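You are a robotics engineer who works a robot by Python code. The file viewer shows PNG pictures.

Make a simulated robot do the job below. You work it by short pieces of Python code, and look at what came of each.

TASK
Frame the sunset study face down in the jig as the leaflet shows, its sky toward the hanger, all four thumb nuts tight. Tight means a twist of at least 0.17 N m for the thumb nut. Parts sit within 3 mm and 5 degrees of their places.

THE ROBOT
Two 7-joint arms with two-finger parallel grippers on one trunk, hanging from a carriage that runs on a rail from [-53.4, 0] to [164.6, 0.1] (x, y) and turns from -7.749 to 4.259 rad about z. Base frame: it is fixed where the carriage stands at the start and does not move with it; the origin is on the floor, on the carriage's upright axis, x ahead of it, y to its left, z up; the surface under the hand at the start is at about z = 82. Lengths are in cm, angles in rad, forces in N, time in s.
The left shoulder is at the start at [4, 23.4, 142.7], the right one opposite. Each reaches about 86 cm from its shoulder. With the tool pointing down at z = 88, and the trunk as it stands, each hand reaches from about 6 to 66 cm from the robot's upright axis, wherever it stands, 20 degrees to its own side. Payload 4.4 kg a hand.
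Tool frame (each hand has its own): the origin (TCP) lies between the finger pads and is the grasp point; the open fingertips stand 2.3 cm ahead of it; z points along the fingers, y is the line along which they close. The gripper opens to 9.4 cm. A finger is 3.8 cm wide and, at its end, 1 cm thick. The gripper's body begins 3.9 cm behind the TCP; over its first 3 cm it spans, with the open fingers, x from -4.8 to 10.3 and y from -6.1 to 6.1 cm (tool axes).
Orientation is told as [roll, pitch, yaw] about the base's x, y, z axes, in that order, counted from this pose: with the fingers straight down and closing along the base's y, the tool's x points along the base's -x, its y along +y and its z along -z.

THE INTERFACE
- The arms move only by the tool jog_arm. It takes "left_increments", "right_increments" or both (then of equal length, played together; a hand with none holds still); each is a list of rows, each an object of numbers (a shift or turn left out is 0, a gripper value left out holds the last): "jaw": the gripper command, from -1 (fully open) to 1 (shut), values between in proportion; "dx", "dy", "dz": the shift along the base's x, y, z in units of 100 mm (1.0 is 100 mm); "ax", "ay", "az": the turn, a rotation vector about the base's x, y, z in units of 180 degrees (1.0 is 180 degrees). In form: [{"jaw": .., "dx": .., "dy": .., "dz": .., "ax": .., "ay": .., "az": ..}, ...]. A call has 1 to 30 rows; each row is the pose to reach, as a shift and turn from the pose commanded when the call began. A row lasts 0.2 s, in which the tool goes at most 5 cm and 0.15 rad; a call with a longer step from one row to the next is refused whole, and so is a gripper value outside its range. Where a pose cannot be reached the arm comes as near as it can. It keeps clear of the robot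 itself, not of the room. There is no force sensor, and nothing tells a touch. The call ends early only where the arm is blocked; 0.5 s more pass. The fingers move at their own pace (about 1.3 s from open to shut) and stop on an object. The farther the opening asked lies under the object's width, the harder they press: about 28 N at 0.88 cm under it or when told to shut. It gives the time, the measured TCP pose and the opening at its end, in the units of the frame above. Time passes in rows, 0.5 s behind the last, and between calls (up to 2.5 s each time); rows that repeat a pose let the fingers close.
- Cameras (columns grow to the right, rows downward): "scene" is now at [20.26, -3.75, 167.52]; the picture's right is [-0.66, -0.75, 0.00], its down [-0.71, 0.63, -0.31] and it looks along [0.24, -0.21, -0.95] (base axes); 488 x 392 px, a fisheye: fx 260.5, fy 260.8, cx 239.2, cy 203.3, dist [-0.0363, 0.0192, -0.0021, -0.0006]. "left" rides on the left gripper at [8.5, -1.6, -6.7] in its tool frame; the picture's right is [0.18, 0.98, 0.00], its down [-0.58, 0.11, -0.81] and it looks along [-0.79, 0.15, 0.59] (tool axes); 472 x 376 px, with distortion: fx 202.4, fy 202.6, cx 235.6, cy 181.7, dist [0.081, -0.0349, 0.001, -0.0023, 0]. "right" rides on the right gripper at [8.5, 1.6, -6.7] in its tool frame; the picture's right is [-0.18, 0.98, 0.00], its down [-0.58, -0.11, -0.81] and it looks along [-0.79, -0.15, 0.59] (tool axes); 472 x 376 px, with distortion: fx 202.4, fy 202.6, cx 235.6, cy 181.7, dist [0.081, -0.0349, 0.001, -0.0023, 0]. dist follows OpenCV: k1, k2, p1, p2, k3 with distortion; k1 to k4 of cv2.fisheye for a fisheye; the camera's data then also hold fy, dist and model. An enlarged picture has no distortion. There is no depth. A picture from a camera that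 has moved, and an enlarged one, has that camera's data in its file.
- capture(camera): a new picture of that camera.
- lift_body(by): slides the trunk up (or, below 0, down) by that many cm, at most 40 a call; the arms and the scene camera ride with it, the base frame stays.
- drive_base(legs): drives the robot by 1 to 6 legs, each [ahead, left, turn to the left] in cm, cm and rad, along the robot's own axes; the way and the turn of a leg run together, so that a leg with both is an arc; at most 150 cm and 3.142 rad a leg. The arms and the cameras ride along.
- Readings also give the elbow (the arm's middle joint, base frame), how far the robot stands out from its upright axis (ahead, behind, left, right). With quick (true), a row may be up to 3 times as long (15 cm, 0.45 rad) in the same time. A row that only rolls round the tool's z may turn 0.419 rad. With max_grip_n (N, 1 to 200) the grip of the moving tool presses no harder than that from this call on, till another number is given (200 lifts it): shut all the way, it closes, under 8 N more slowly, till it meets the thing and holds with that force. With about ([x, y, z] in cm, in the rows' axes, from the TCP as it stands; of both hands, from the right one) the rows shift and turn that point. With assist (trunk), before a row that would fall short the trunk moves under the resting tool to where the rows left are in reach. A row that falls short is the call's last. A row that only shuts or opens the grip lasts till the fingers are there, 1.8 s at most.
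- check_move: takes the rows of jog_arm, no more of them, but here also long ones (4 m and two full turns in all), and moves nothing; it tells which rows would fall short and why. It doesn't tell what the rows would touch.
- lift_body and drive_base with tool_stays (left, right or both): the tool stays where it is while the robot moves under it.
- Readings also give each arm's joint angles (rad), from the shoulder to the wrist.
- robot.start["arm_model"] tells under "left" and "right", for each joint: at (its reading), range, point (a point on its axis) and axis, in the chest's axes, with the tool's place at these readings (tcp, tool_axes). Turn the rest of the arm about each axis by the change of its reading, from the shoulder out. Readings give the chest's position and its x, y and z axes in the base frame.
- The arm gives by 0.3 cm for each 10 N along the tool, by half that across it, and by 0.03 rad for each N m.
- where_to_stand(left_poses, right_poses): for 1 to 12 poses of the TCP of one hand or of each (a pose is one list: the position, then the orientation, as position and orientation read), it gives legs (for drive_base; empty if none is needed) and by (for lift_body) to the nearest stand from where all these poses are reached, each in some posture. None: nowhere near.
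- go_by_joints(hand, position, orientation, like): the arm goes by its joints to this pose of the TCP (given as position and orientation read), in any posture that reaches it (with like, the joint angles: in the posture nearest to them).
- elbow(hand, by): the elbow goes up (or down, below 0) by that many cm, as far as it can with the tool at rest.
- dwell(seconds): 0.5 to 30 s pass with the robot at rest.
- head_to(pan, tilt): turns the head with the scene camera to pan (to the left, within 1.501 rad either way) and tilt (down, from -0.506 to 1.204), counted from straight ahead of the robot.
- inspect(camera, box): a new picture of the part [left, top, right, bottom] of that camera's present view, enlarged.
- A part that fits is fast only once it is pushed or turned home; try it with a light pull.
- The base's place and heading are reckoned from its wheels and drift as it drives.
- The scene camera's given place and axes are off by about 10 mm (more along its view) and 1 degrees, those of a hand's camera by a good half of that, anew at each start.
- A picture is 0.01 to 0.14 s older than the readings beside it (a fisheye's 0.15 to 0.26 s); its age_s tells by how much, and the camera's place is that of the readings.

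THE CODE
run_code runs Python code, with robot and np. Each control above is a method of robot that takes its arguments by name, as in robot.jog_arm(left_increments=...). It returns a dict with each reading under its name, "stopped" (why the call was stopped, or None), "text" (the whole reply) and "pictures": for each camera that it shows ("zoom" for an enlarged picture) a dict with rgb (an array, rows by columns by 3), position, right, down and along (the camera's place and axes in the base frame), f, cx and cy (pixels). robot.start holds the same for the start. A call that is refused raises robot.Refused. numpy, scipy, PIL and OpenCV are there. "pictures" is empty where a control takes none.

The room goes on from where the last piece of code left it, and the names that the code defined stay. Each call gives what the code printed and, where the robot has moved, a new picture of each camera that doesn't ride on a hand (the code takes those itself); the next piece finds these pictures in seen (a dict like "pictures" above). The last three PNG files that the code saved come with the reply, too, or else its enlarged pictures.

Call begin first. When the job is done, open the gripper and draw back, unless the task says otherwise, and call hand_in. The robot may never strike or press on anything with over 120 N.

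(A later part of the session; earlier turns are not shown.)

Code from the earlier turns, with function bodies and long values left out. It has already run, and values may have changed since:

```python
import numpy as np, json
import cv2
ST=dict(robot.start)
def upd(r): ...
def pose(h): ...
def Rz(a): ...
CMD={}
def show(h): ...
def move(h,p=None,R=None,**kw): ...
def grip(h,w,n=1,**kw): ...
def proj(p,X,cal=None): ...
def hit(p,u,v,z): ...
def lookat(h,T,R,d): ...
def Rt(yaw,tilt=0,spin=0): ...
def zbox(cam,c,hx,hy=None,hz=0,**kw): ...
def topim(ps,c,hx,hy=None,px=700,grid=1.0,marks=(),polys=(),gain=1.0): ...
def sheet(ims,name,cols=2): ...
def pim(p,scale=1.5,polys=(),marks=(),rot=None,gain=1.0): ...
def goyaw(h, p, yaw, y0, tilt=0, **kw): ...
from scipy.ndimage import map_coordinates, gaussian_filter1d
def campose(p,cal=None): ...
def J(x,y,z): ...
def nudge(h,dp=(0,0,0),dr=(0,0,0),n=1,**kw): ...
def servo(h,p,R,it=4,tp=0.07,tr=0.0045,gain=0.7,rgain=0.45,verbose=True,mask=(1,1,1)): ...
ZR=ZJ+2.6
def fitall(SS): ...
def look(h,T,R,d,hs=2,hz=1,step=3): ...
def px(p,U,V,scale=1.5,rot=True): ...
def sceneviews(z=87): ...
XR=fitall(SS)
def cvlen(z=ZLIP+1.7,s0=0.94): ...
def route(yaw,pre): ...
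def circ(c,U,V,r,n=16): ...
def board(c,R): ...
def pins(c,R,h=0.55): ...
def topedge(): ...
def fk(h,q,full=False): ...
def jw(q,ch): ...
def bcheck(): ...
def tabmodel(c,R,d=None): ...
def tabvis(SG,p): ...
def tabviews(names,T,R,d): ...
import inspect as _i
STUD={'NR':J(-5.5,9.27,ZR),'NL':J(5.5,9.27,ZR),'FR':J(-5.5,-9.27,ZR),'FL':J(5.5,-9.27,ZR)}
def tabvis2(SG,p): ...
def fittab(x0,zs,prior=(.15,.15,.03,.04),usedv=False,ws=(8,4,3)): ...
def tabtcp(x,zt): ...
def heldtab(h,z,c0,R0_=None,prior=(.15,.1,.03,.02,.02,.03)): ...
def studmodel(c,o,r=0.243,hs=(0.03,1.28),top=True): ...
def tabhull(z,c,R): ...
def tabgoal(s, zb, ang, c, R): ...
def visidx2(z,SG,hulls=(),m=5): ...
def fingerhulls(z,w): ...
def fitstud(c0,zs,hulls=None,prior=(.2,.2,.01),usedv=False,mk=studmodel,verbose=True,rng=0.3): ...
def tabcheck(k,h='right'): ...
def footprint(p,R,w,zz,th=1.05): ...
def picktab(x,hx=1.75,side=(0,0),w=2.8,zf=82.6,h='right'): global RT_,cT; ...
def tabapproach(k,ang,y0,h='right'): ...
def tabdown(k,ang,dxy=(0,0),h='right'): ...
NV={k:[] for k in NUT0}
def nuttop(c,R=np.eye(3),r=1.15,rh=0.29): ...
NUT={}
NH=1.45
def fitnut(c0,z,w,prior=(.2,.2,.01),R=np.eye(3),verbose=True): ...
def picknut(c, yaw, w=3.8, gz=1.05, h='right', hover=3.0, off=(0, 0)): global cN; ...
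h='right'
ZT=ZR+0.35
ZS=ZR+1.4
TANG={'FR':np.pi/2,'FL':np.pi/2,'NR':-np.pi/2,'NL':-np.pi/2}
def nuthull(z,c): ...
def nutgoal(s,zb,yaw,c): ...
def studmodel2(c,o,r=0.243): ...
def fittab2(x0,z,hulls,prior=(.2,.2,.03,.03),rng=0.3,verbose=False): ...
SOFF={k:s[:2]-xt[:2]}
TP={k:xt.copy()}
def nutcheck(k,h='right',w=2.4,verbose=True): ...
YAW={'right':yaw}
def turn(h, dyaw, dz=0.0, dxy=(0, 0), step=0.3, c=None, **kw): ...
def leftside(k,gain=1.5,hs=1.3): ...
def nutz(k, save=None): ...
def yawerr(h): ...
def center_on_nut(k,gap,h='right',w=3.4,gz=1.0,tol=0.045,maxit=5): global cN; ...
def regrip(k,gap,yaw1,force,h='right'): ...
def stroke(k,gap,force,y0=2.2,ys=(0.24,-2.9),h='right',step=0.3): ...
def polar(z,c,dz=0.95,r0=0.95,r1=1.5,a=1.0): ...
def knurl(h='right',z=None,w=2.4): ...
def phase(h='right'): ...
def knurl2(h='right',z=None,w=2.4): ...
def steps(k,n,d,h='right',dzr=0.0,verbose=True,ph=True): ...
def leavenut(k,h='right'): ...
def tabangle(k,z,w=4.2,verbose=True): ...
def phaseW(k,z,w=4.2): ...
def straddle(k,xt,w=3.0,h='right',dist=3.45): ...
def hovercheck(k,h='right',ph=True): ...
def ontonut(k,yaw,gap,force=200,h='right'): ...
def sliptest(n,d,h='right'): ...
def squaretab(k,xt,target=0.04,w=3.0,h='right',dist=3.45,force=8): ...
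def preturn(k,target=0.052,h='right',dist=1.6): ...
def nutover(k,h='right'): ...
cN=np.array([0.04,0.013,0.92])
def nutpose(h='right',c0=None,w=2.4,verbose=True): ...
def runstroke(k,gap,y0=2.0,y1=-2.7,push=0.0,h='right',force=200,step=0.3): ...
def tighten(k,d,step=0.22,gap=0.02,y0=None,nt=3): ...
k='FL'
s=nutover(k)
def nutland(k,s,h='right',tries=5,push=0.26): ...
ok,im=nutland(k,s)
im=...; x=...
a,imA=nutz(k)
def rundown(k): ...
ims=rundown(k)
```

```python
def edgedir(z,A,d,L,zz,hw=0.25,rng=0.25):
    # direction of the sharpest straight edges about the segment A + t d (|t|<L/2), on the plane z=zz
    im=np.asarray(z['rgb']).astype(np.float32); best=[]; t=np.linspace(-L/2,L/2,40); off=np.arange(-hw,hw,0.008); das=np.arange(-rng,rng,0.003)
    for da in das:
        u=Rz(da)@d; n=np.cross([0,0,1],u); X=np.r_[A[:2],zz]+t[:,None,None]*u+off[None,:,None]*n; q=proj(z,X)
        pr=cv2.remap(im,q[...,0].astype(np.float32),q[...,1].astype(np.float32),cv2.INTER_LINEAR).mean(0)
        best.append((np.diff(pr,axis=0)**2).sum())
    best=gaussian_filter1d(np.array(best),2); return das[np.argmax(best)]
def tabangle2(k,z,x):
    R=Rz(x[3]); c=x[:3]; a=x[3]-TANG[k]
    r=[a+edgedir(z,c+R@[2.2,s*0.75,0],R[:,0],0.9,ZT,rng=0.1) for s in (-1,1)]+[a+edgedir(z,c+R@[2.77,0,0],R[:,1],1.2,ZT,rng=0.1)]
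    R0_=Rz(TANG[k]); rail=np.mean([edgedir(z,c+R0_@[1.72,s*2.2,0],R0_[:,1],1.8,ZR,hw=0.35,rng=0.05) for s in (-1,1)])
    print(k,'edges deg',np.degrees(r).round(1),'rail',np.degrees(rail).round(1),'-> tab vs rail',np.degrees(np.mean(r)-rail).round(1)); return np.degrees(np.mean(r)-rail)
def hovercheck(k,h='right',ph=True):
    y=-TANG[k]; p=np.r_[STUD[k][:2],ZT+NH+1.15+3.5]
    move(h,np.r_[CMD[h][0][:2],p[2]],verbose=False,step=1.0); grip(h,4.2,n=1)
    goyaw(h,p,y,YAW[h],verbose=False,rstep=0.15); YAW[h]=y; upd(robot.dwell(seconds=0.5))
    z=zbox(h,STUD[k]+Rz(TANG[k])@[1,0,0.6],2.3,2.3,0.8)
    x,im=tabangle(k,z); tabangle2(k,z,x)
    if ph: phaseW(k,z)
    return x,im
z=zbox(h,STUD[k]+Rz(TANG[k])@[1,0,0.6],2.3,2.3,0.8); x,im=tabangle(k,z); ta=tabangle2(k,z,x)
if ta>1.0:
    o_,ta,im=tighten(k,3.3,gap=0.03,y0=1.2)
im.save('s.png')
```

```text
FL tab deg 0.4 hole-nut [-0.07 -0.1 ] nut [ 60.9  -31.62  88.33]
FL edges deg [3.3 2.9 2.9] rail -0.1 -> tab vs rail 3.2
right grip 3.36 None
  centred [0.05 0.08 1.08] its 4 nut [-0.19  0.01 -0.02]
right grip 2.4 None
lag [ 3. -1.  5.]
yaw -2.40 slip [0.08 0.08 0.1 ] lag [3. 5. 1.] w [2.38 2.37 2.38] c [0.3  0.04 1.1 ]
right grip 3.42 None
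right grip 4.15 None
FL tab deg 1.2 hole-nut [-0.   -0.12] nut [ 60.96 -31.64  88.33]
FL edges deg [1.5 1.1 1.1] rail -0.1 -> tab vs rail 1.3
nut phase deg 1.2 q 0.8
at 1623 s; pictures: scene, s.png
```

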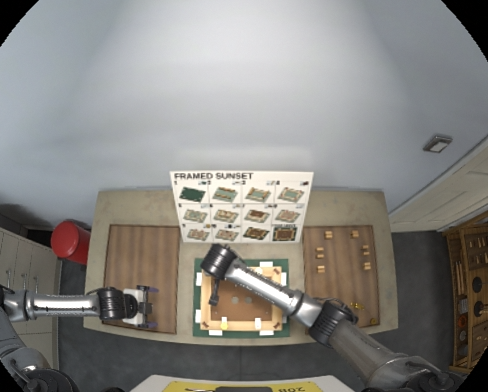

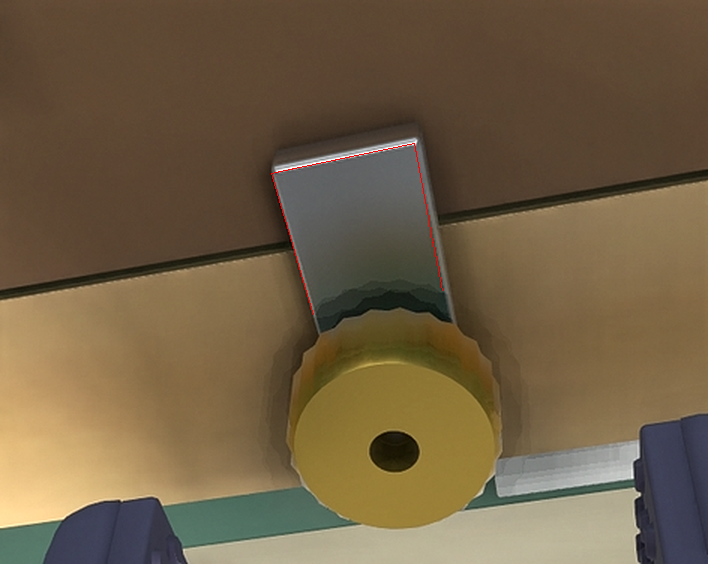

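```python
o_,ta,im=tighten(k,2.2,step=0.27,gap=0.0,y0=0.8,nt=6)
move(h,np.r_[CMD[h][0][:2],97],verbose=False)
goyaw(h,[8,-13,95],-0.78,YAW[h],verbose=False); YAW[h]=-0.78
move(h,[7.2,-11.2,90],Rt(-0.78),verbose=False); upd(robot.dwell(seconds=0.5))
c=NUT['c']; z=zbox(h,c+[0,0,-0.5],3,3,1); x,im2=fitnut(c,z,4.2)
sheet([im,im2,topim([z],[6.3,-10.5,83.4],3.5,px=564,grid=0.5),topim(NV['c'][1:],[6.3,-10.5,83.4],3.5,px=564,grid=0.5)],'s.png')
```

```text
right grip 3.38 None
  centred [0.11 0.09 1.  ] its 4 nut [-0.06 -0.06 -0.02]
right grip 2.38 None
lag [ 2. -6. -0.]
yaw -2.00 slip [0.09 0.11 0.1  0.09 0.1  0.09] lag [ 5. -0.  0.  6.  7.  6.] w [2.39 2.36 2.34 2.34 2.35 2.37] c [0.33 0.04 1.01]
right grip 3.35 None
right grip 4.17 None
FL tab deg -0.5 hole-nut [-0.01 -0.16] nut [ 61.06 -31.6   88.33]
FL edges deg [ 0.5  0.1 -0. ] rail -0.2 -> tab vs rail 0.4
nut phase deg 5.4 q 0.81
fit n 36 med 0.38 p90 0.47 [  6.27  -10.538  84.047]
at 1646 s; pictures: scene, s.png
```

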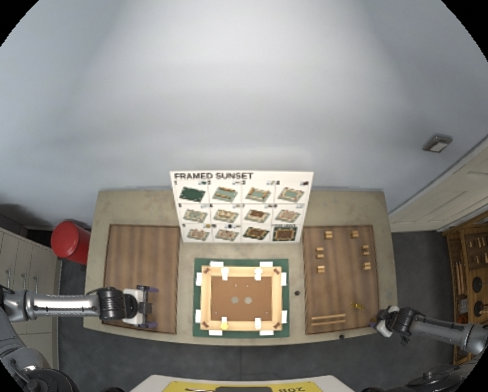

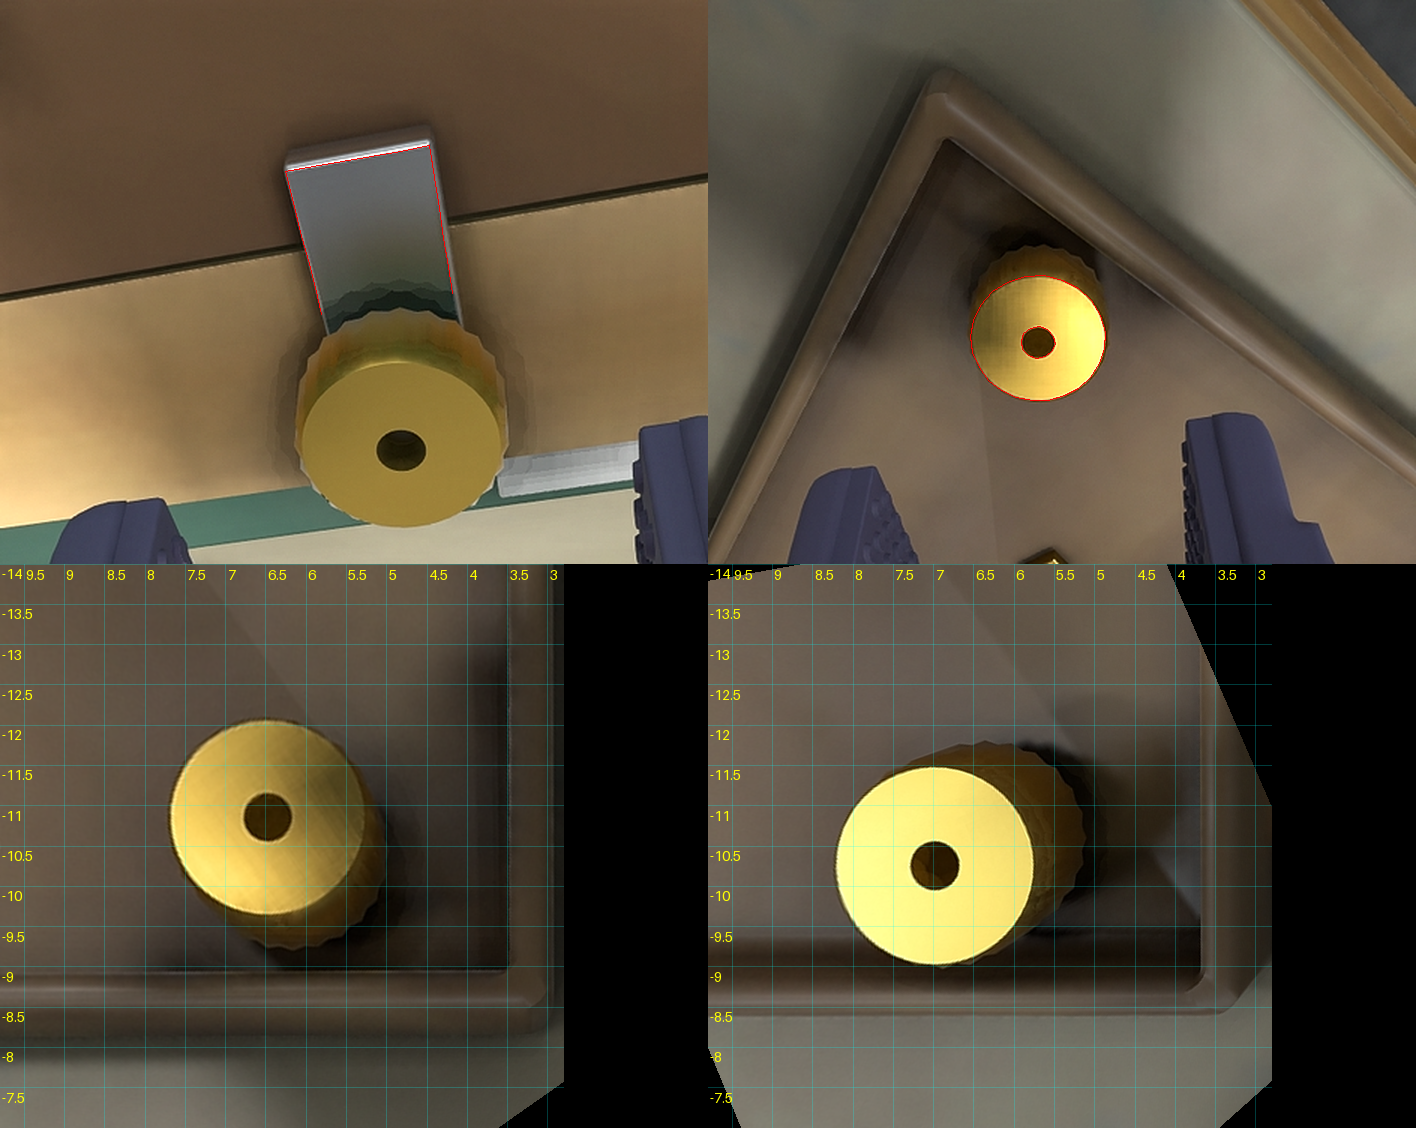

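```python
c=(x+NUT['c'])/2; c[2]=84.05
YAW[h]=-np.pi/2
ims=picknut(c,-np.pi/2,w=3.15,off=(0.1,-0.68),gz=1.0); sheet(ims,'s0.png')
assert 2.25<ST['right_grip_width']<2.5
x,_=nutpose(); print('tilt',np.degrees(x[3]).round(1))
k='NR'; s=nutover(k)
```

```text
right grip 3.16 None
fit n 35 med 0.73 p90 1.1 [  6.48  -10.494  84.039]
seen [ 0.11  0.03 -0.01]
in hand [-0.12 -0.02  1.19]
in hand [0.12 0.02 1.1 ]
in hand [-0.12  0.    1.2 ]
in hand [0.07 0.03 1.13]
right grip 2.38 None
right p [  6.42 -11.25  85.24] o [ 0.     0.004 -1.568] w 2.38 q [-0.27  1.19 -1.    1.59  0.61 -0.48  0.8 ] t 1656.9
fit n 25 med 0.81 p90 1.5 [  6.504 -10.56   84.017]
held [0.729 0.026 1.15 ]
fit n 26 med 0.8 p90 1.45 [  6.571 -10.647  88.075]
lifted [0.714 0.026 1.162] 2.38
fit n 26 med 0.11 p90 0.45 [0.725 0.029 1.153 0.019]
tilt 1.1
STOPPED None err 0.61 0.005
right p [ 50.5  -14.24  96.67] o [-0.001  0.004 -1.568] w 2.38 q [-0.12  0.39 -1.12  2.09  0.06 -1.69  1.15] t 1663.0
Traceback (most recent call last):
  File "code181", line 6, in <module>
    k='NR'; s=nutover(k)
              ~~~~~~~^^^
  File "code164", line 8, in nutover
    goyaw(h,np.r_[p[:2],96.5],yaw,YAW[h],verbose=False); YAW[h]=yaw; move(h,p,R,step=1.0,verbose=False); servo(h,p,R)
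    ~~~~~^^^^^^^^^^^^^^^^^^^^^^^^^^^^^^^^^^^^^^^^^^^^^^
  File "code22", line 5, in goyaw
    return path(h,[(p0+(p-p0)*i/n,Rt(y0+(yaw-y0)*i/n,tilt)) for i in range(1,n+1)],**kw)
  File "code12", line 17, in path
    print('STOPPED',r['stopped'],'err',round(e,2),round(ea,3)); show(h); sync(h); raise RuntimeError('short')
                                                                                  ^^^^^^^^^^^^^^^^^^^^^^^^^^^
RuntimeError: short
at 1663 s; pictures: scene, s0.png
```

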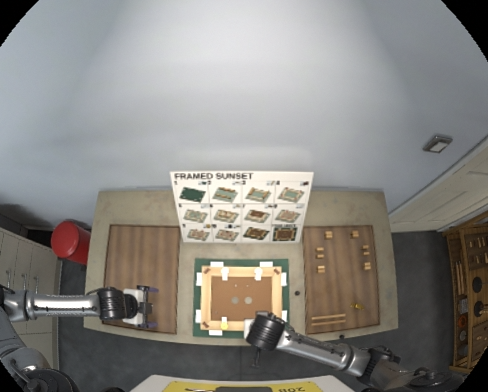

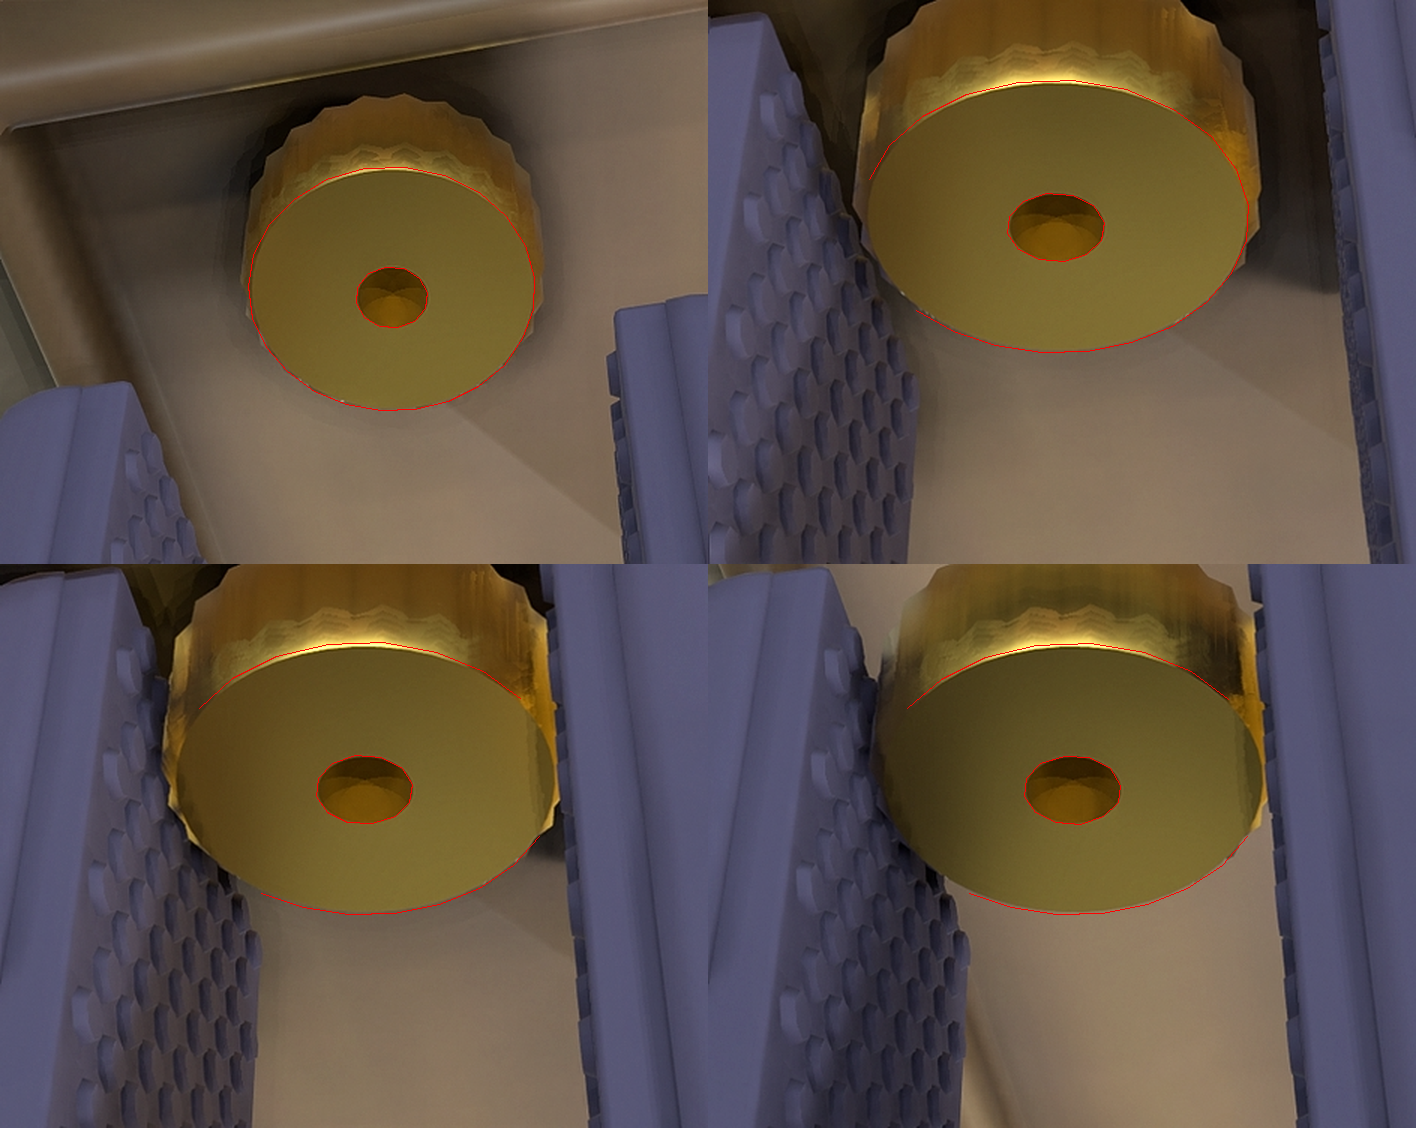

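```python
cN=x[:3]+[0.015,0,0]
s=nutover(k)
```

```text
right at [ 50.04 -13.88  92.21] err [0.02 0.02 0.12] [-0.004  -0.001  -0.0028] bias [ 0.09 -0.33  0.04]
fit n 13 med 0.07 p90 0.35 [ 50.139 -13.091  86.88   -1.529]
fit n 13 med 0.49 p90 1.65 [ 50.246 -13.069  86.53 ]
stud [0.16 0.05 0.  ] stud-hole [0.107 0.022]
at 1668 s; pictures: scene, s.png
```

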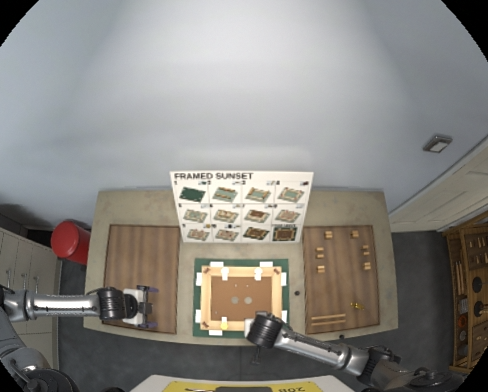

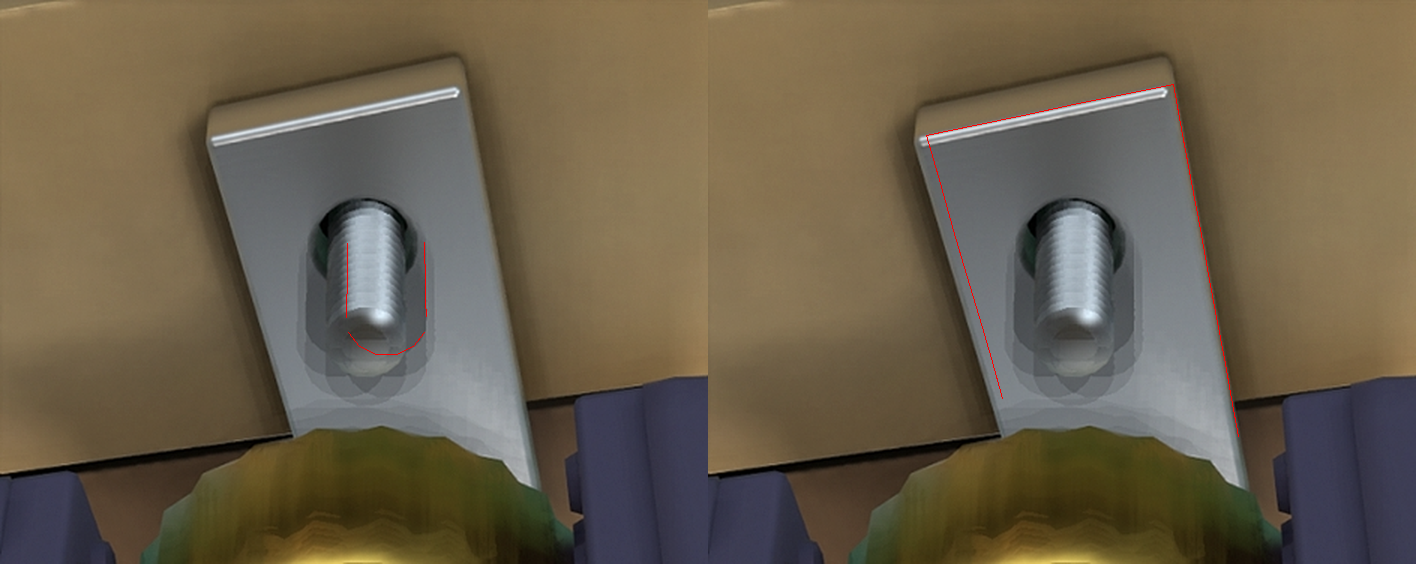

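```python
z=zbox(h,STUD[k]+[0,0,0.9],1.0,1.0,0.9)
s=hit(*px(z,367,343,1.5,False),ZS); SOFF[k]=s[:2]-TP[k][:2]+[0.015,0]; print(s.round(2),SOFF[k].round(3))
im0=pim(z,1.5,polys=studmodel2(np.r_[s[:2],ZR],campose(z)[0]),marks=[s])
ok,im=nutland(k,s); ims=[im0,im]
if ok:
    nudge(h,[0,0,-0.3],n=3); x,im=nutpose(); ims.append(im); print('depth',round(ZS-(pose(h)[0][2]-cN[2]-NH),2),CMD[h][0].round(2),pose(h)[0].round(2))
sheet(ims,'s.png')
```

```text
[ 50.11 -13.15  87.93] [-0.012 -0.058]
over [ 0.02  0.03 -0.25]
e [-0.045  0.044  0.371] tab [-0.131 -0.049  0.     0.001]
  depth by pose 0.33 nut [0.72 0.03 1.16 0.02]
entered
fit n 26 med 0.13 p90 0.46 [0.722 0.028 1.163 0.019]
depth 0.57 [ 50.17 -14.22  90.03] [ 50.01 -13.87  89.96]
at 1671 s; pictures: scene, s.png
```

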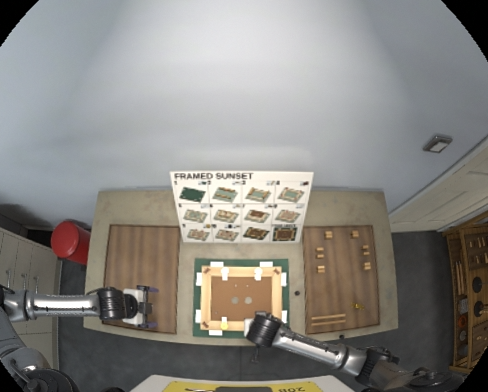

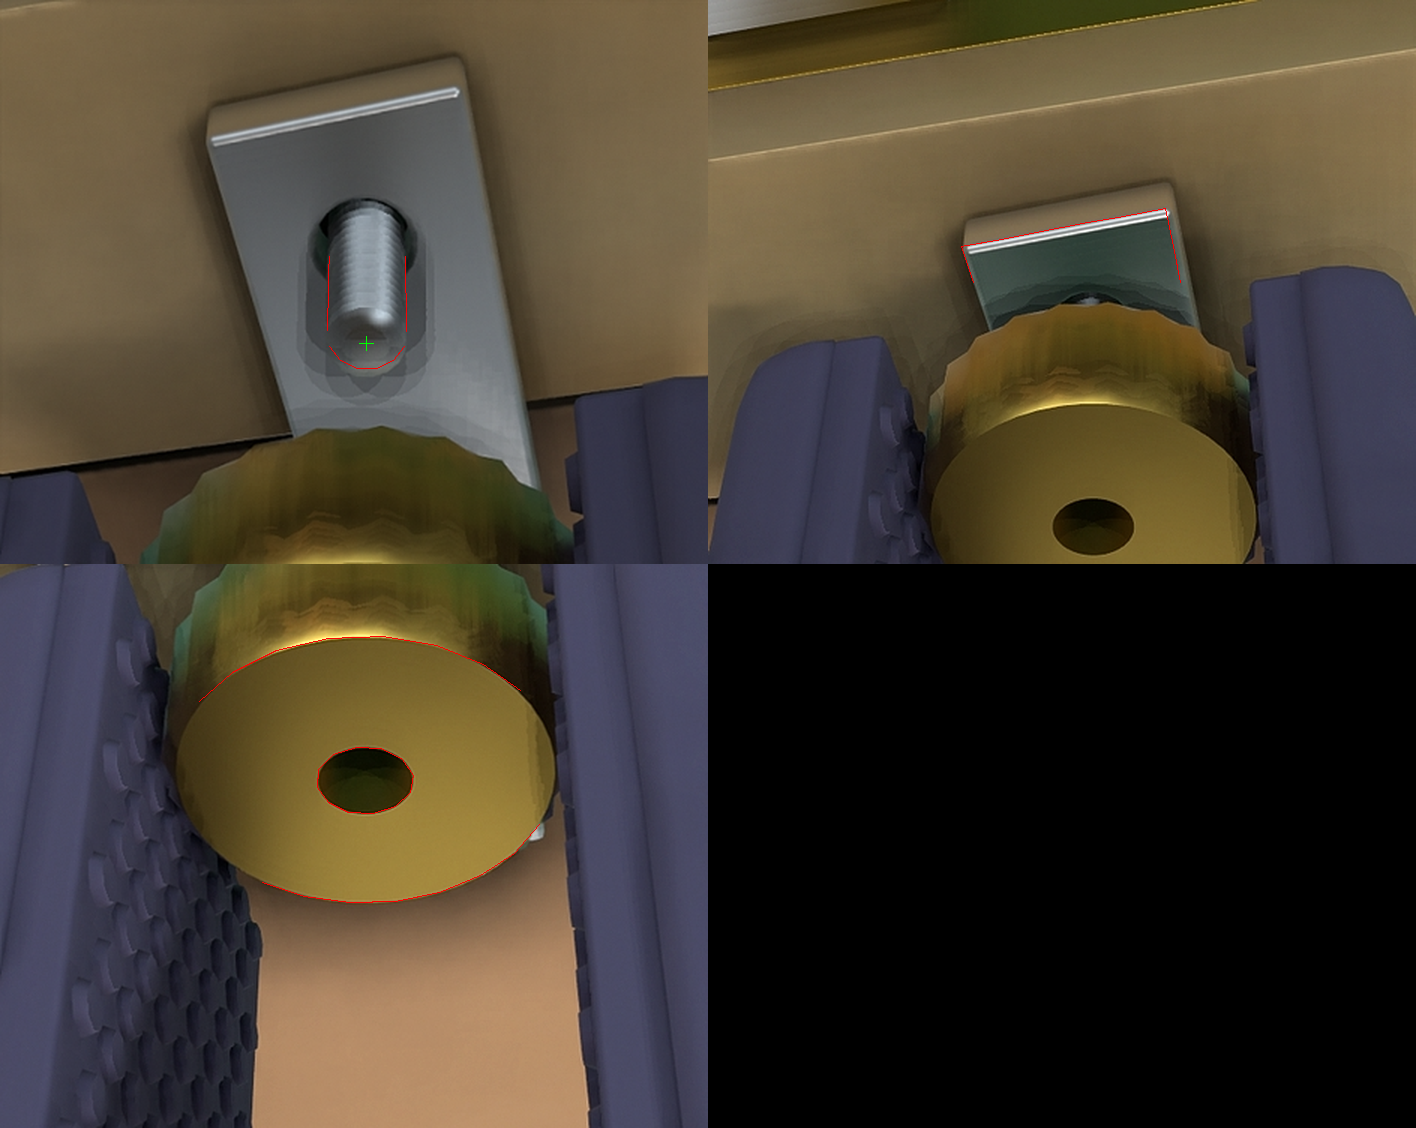

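```python
nudge(h,[0,0.05,-0.1],n=1); grip(h,3.4,n=1)
move(h,np.r_[STUD[k][:2],ZT+NH+0.33+1.12],step=0.4,verbose=False); center_on_nut(k,0.33)
turn(h,-0.1-YAW[h],step=0.4); a,imA=nutz(k); print(a)
ims=rundown(k); sheet([imA]+ims,'s.png')
```

```text
right grip 3.4 None
  centred [-0.07  0.06  1.17] its 4 nut [-0.03 -0.07  0.  ]
[-0.01  2.08 63.89]
right grip 3.4 None
  centred [ 0.01 -0.06  1.14] its 4 nut [-0.05 -0.05 -0.02]
right grip 2.39 None
  lag [-5.  1. -6.] [ 50.12 -13.27  89.75] [ 50.2  -13.63  89.66] 2.31 [-0.45  0.16 -0.71  1.88 -0.18 -1.44  1.87]
right grip 3.45 None
  centred [0.05 0.01 1.08] its 3 nut [-0.1  -0.11 -0.02]
right grip 2.35 None
  lag [-5.  5. -4.] [ 49.97 -13.31  89.69] [ 50.18 -13.63  89.75] 2.32 [-0.44  0.16 -0.72  1.88 -0.18 -1.44  1.87]
right grip 3.41 None
  centred [0.03 0.03 1.17] its 0 nut [-0.19 -0.15 -0.01]
right grip 2.32 None
  lag [ -1.   2. -12.] [ 50.1  -13.23  89.59] [ 50.16 -13.67  89.69] 2.33 [-0.45  0.16 -0.71  1.88 -0.18 -1.44  1.87]
right grip 3.4 None
  centred [-0.01 -0.02  1.23] its 1 nut [ 0.06 -0.23 -0.01]
right grip 2.35 None
  lag [ 6.  1. -7.] [ 49.89 -13.35  89.56] [ 50.19 -13.72  89.72] 2.35 [-0.46  0.14 -0.68  1.88 -0.19 -1.44  1.83]
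yaw -2.90 slip [0. 0.] lag [-4. -3.] w [2.35 2.35] c [-0.01  0.02  1.24]
right grip 3.42 None
  centred [ 0.03 -0.07  1.11] its 4 nut [-0.05 -0.19 -0.02]
right grip 2.4 None
  lag [ 0.  3. -3.] [ 49.86 -13.46  89.39] [ 50.12 -13.81  89.56] 2.34 [-0.46  0.14 -0.69  1.87 -0.18 -1.43  1.83]
yaw -2.90 slip [0.   0.01] lag [ 2. -3.] w [2.34 2.34] c [0.21 0.02 1.12]
right grip 3.44 None
right grip 4.23 None
NR tab deg 2.1 hole-nut [0.02 0.07] nut [ 50.08 -13.29  88.33]
NR edges deg [2.1 2.1 2.3] rail -0.1 -> tab vs rail 2.3
nut phase deg 13.7 q 0.58
[-0.21  1.78 73.91]
at 1742 s; pictures: scene, s.png
```

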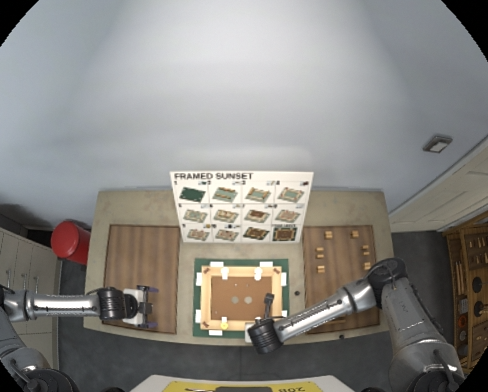

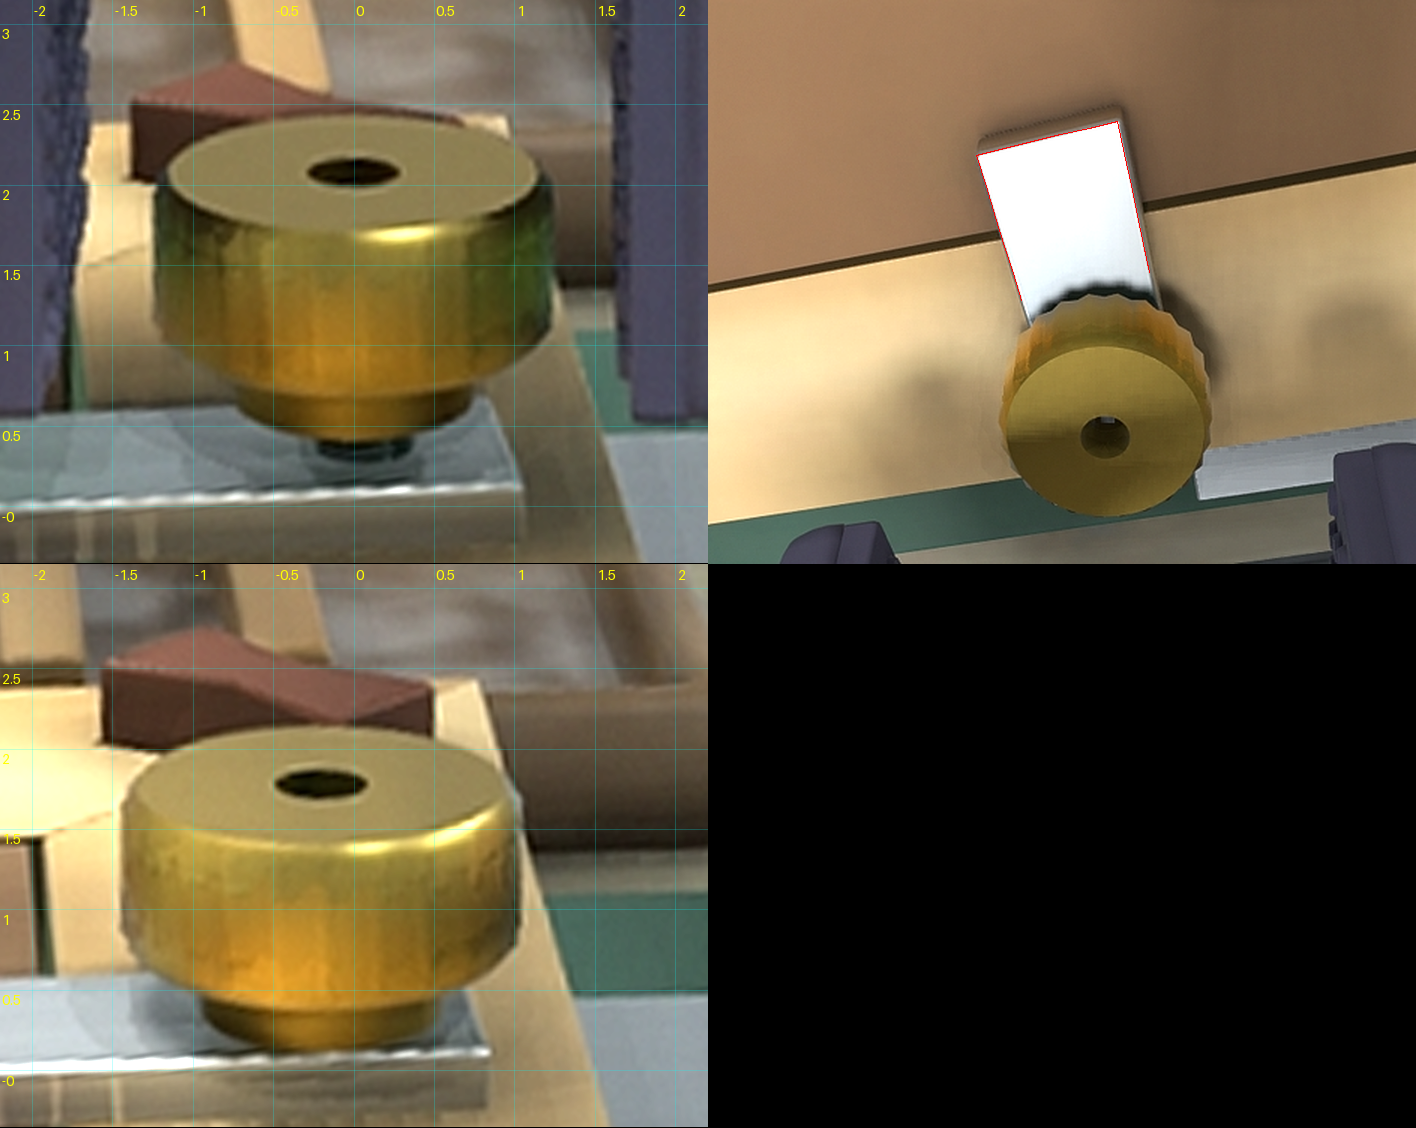

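```python
STUD[k]=np.r_[50.06,-13.28,ZR]
o_,ta,im1=tighten(k,3.3,gap=0.03,y0=1.57)
o_,ta,im2=tighten(k,2.0,step=0.27,gap=0.0,y0=1.57,nt=6)
move(h,np.r_[CMD[h][0][:2],98],verbose=False); goyaw(h,[25,-15,97],0.0,YAW[h],verbose=False); YAW[h]=0.0
upd(robot.dwell(seconds=0.5)); SS=sceneviews()
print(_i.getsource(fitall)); print(XR)
XR0=np.array(XR).copy(); XR=fitall(SS); print(XR)
sheet([im1,im2],'s0.png'); topim(SS,J(0,0,ZR),16.5,13.5,px=1400,grid=0).save('s.png')
```

```text
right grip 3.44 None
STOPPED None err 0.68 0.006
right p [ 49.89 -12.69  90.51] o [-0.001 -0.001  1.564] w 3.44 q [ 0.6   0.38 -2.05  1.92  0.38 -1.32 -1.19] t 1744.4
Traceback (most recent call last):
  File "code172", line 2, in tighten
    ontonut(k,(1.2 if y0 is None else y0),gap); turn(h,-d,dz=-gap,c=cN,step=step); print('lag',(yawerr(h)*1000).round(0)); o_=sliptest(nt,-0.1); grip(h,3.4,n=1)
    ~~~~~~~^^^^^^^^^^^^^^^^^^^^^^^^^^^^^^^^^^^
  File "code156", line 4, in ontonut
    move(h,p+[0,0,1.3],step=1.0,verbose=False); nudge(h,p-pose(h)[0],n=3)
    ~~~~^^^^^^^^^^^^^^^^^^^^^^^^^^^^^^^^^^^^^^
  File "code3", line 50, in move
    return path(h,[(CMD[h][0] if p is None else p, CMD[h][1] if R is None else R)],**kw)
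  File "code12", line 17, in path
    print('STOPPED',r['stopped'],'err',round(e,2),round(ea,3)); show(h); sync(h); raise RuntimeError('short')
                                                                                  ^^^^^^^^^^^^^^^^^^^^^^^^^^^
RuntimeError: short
at 1744 s; pictures: scene
```

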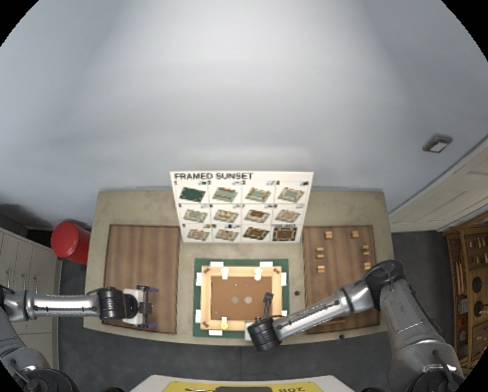

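```python
print(ST['robot x, y, heading'],ST['chest position'])
p=np.r_[STUD[k][:2],ZT+NH+1.15+1.8]; servo(h,p,Rt(1.57)); CMD[h]=(p,Rt(1.57)); YAW[h]=1.57
o_,ta,im1=tighten(k,3.3,gap=0.03,y0=1.57)
o_,ta,im2=tighten(k,2.0,step=0.27,gap=0.0,y0=1.57,nt=6)
move(h,np.r_[CMD[h][0][:2],98],verbose=False); goyaw(h,[25,-15,97],0.0,YAW[h],verbose=False); YAW[h]=0.0
upd(robot.dwell(seconds=0.5)); SS=sceneviews()
print(XR)
XR0=np.array(XR).copy(); XR=fitall(SS); print(XR)
sheet([im1,im2],'s0.png'); topim(SS,J(0,0,ZR),16.5,13.5,px=1400,grid=0).save('s.png')
```

```text
[55.77, 0.23, -1.576] [55.6, -0.02, 147.81]
right at [ 50.15 -13.16  91.4 ] err [-0.09 -0.12 -0.12] [-0.002  0.002 -0.004] bias [-0.03 -0.01 -0.16]
right grip 3.44 None
  centred [-0.05  0.02  1.27] its 0 nut [-0.17 -0.04 -0.01]
right grip 2.37 None
lag [-2. -2. -2.]
yaw -2.03 slip [0.11 0.1  0.06] lag [3. 8. 8.] w [2.33 2.33 2.35] c [-0.15  0.01  1.26]
right grip 3.35 None
right grip 4.16 None
NR tab deg 0.2 hole-nut [0.02 0.11] nut [ 49.99 -13.3   88.33]
NR edges deg [0.5 0.3 0.3] rail -0.1 -> tab vs rail 0.5
nut phase deg 7.6 q 0.64
right grip 3.36 None
  centred [0.03 0.   1.35] its 1 nut [-0.09 -0.03 -0.02]
right grip 2.33 None
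lag [ 7. -3. -0.]
yaw -1.03 slip [0.12 0.09 0.08 0.09 0.12 0.1 ] lag [-1.  7.  5.  8.  5.  4.] w [2.35 2.32 2.33 2.38 2.38 2.32] c [-0.14  0.01  1.34]
right grip 3.41 None
right grip 4.24 None
NR tab deg -0.2 hole-nut [0.01 0.07] nut [ 49.99 -13.39  88.33]
NR edges deg [-0.1 -0.1 -0.1] rail 0.1 -> tab vs rail -0.1
nut phase deg 10.6 q 0.71
[array([ 55.67925878, -33.27898185,   0.00271796]), array([ 55.60607186, -11.43112322,   3.14462182]), array([ 42.244938  , -22.39960788,  -1.57006212]), array([ 69.0733458 , -22.28281166,   1.57193648])]
1 [ -0.011 -10.946] -0.0003
3 [-0.038 10.952] -0.0013
2 [-13.444  -0.102] 0.0008
0 [13.427 -0.115] -0.0001
[array([ 55.66792453, -33.29471698,   0.00205918]), array([ 55.58934103, -11.39700891,   3.14263295]), array([ 42.20958837, -22.48210328,  -1.56766475]), array([ 69.08066915, -22.43310361,   1.57301226])]
at 1787 s; pictures: scene, s0.png, s.png
```

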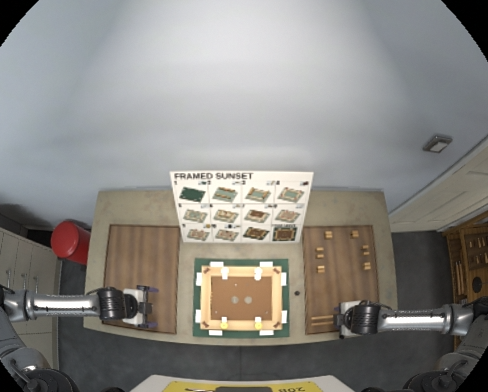

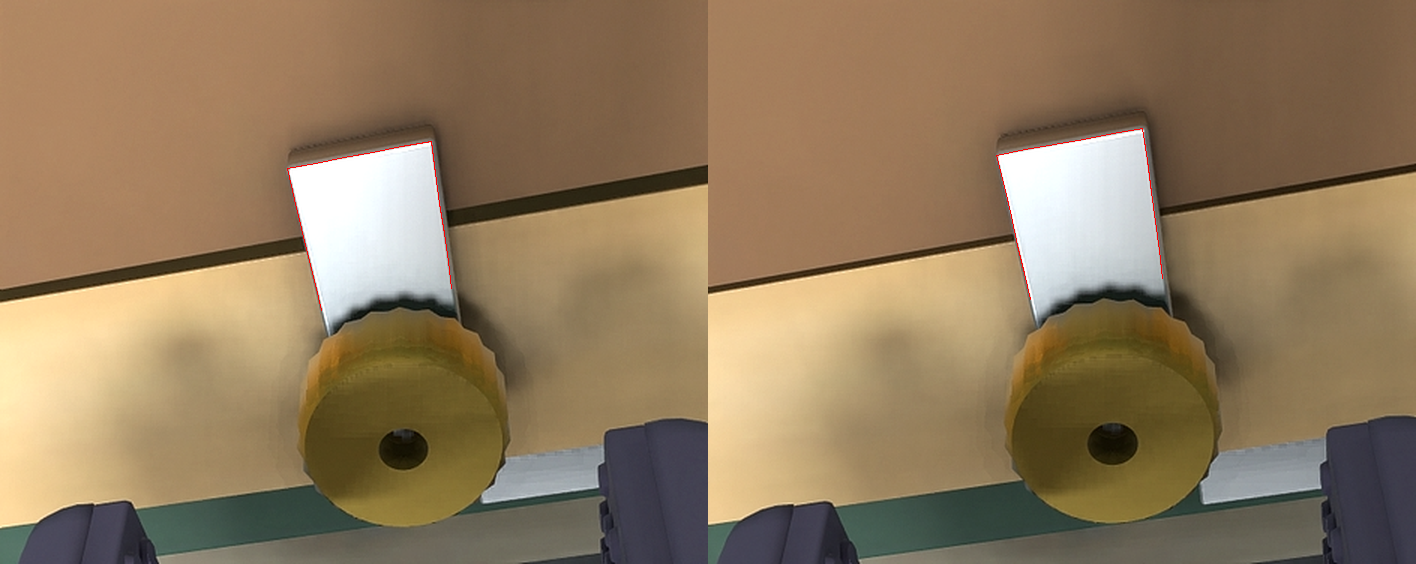

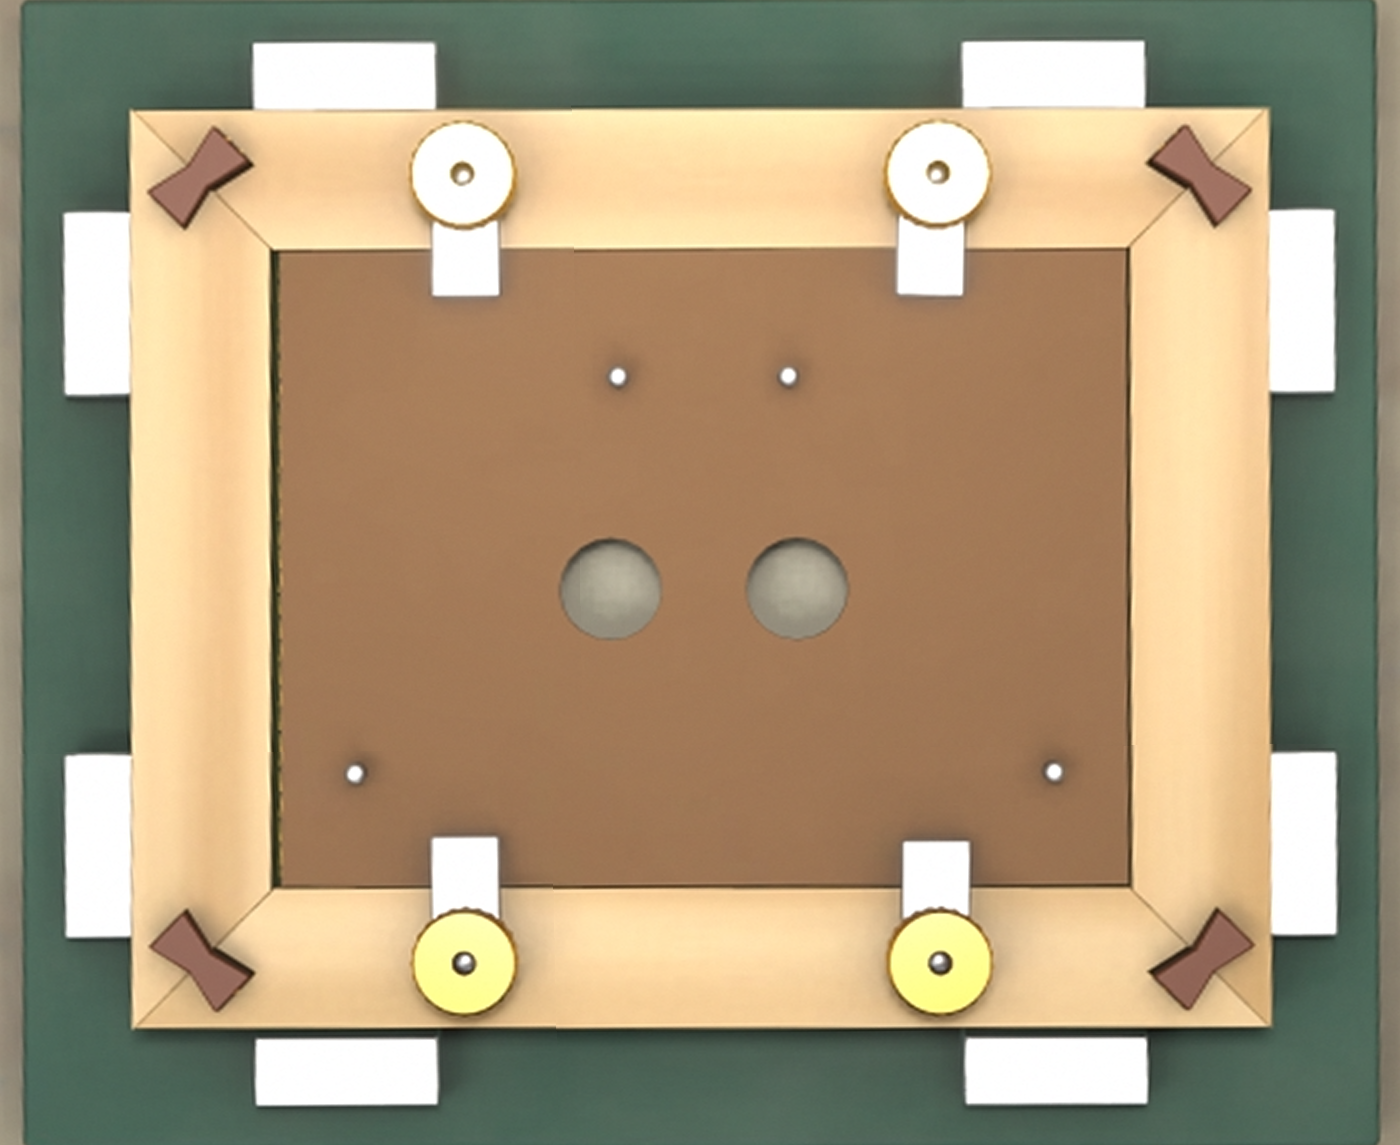

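```python
OB={'b1':[36.2,-23.9,83.0],'b2':[19.5,-6.5,83.0],'h':[12.8,-17.2,83.2]}
OV={kk:[] for kk in OB}
seq=[('b1',0.0,0.25),('b1',-1.5,0.25),('b2',-1.5,0.1),('h',-1.9,0.15),('h',-0.3,0.15),('b2',0.0,0.2)]
for kk,yaw,tilt in seq:
    R=Rt(yaw,tilt); p=lookat(h,OB[kk],R,17.5); move(h,np.r_[p[:2],max(p[2],94)],R,verbose=False,tol=0.9)
    OV[kk].append(look(h,OB[kk],R,17.5,hs=3.0 if kk=='h' else 1.6,hz=0.8)); YAW[h]=yaw
show(h)
sheet([pim(z,1.1,gain=1.5 if kk!='h' else 1.1,marks=[OB[kk]]) for kk in OB for z in OV[kk]],'s.png',2)
```

```text
right p [18.44 -6.64 92.18] o [ 0.005 -0.202 -0.004] w 4.24 q [-0.06  1.3  -1.41  1.99  0.21 -0.5  -0.2 ] t 1806.3
at 1806 s; pictures: scene, s.png
```

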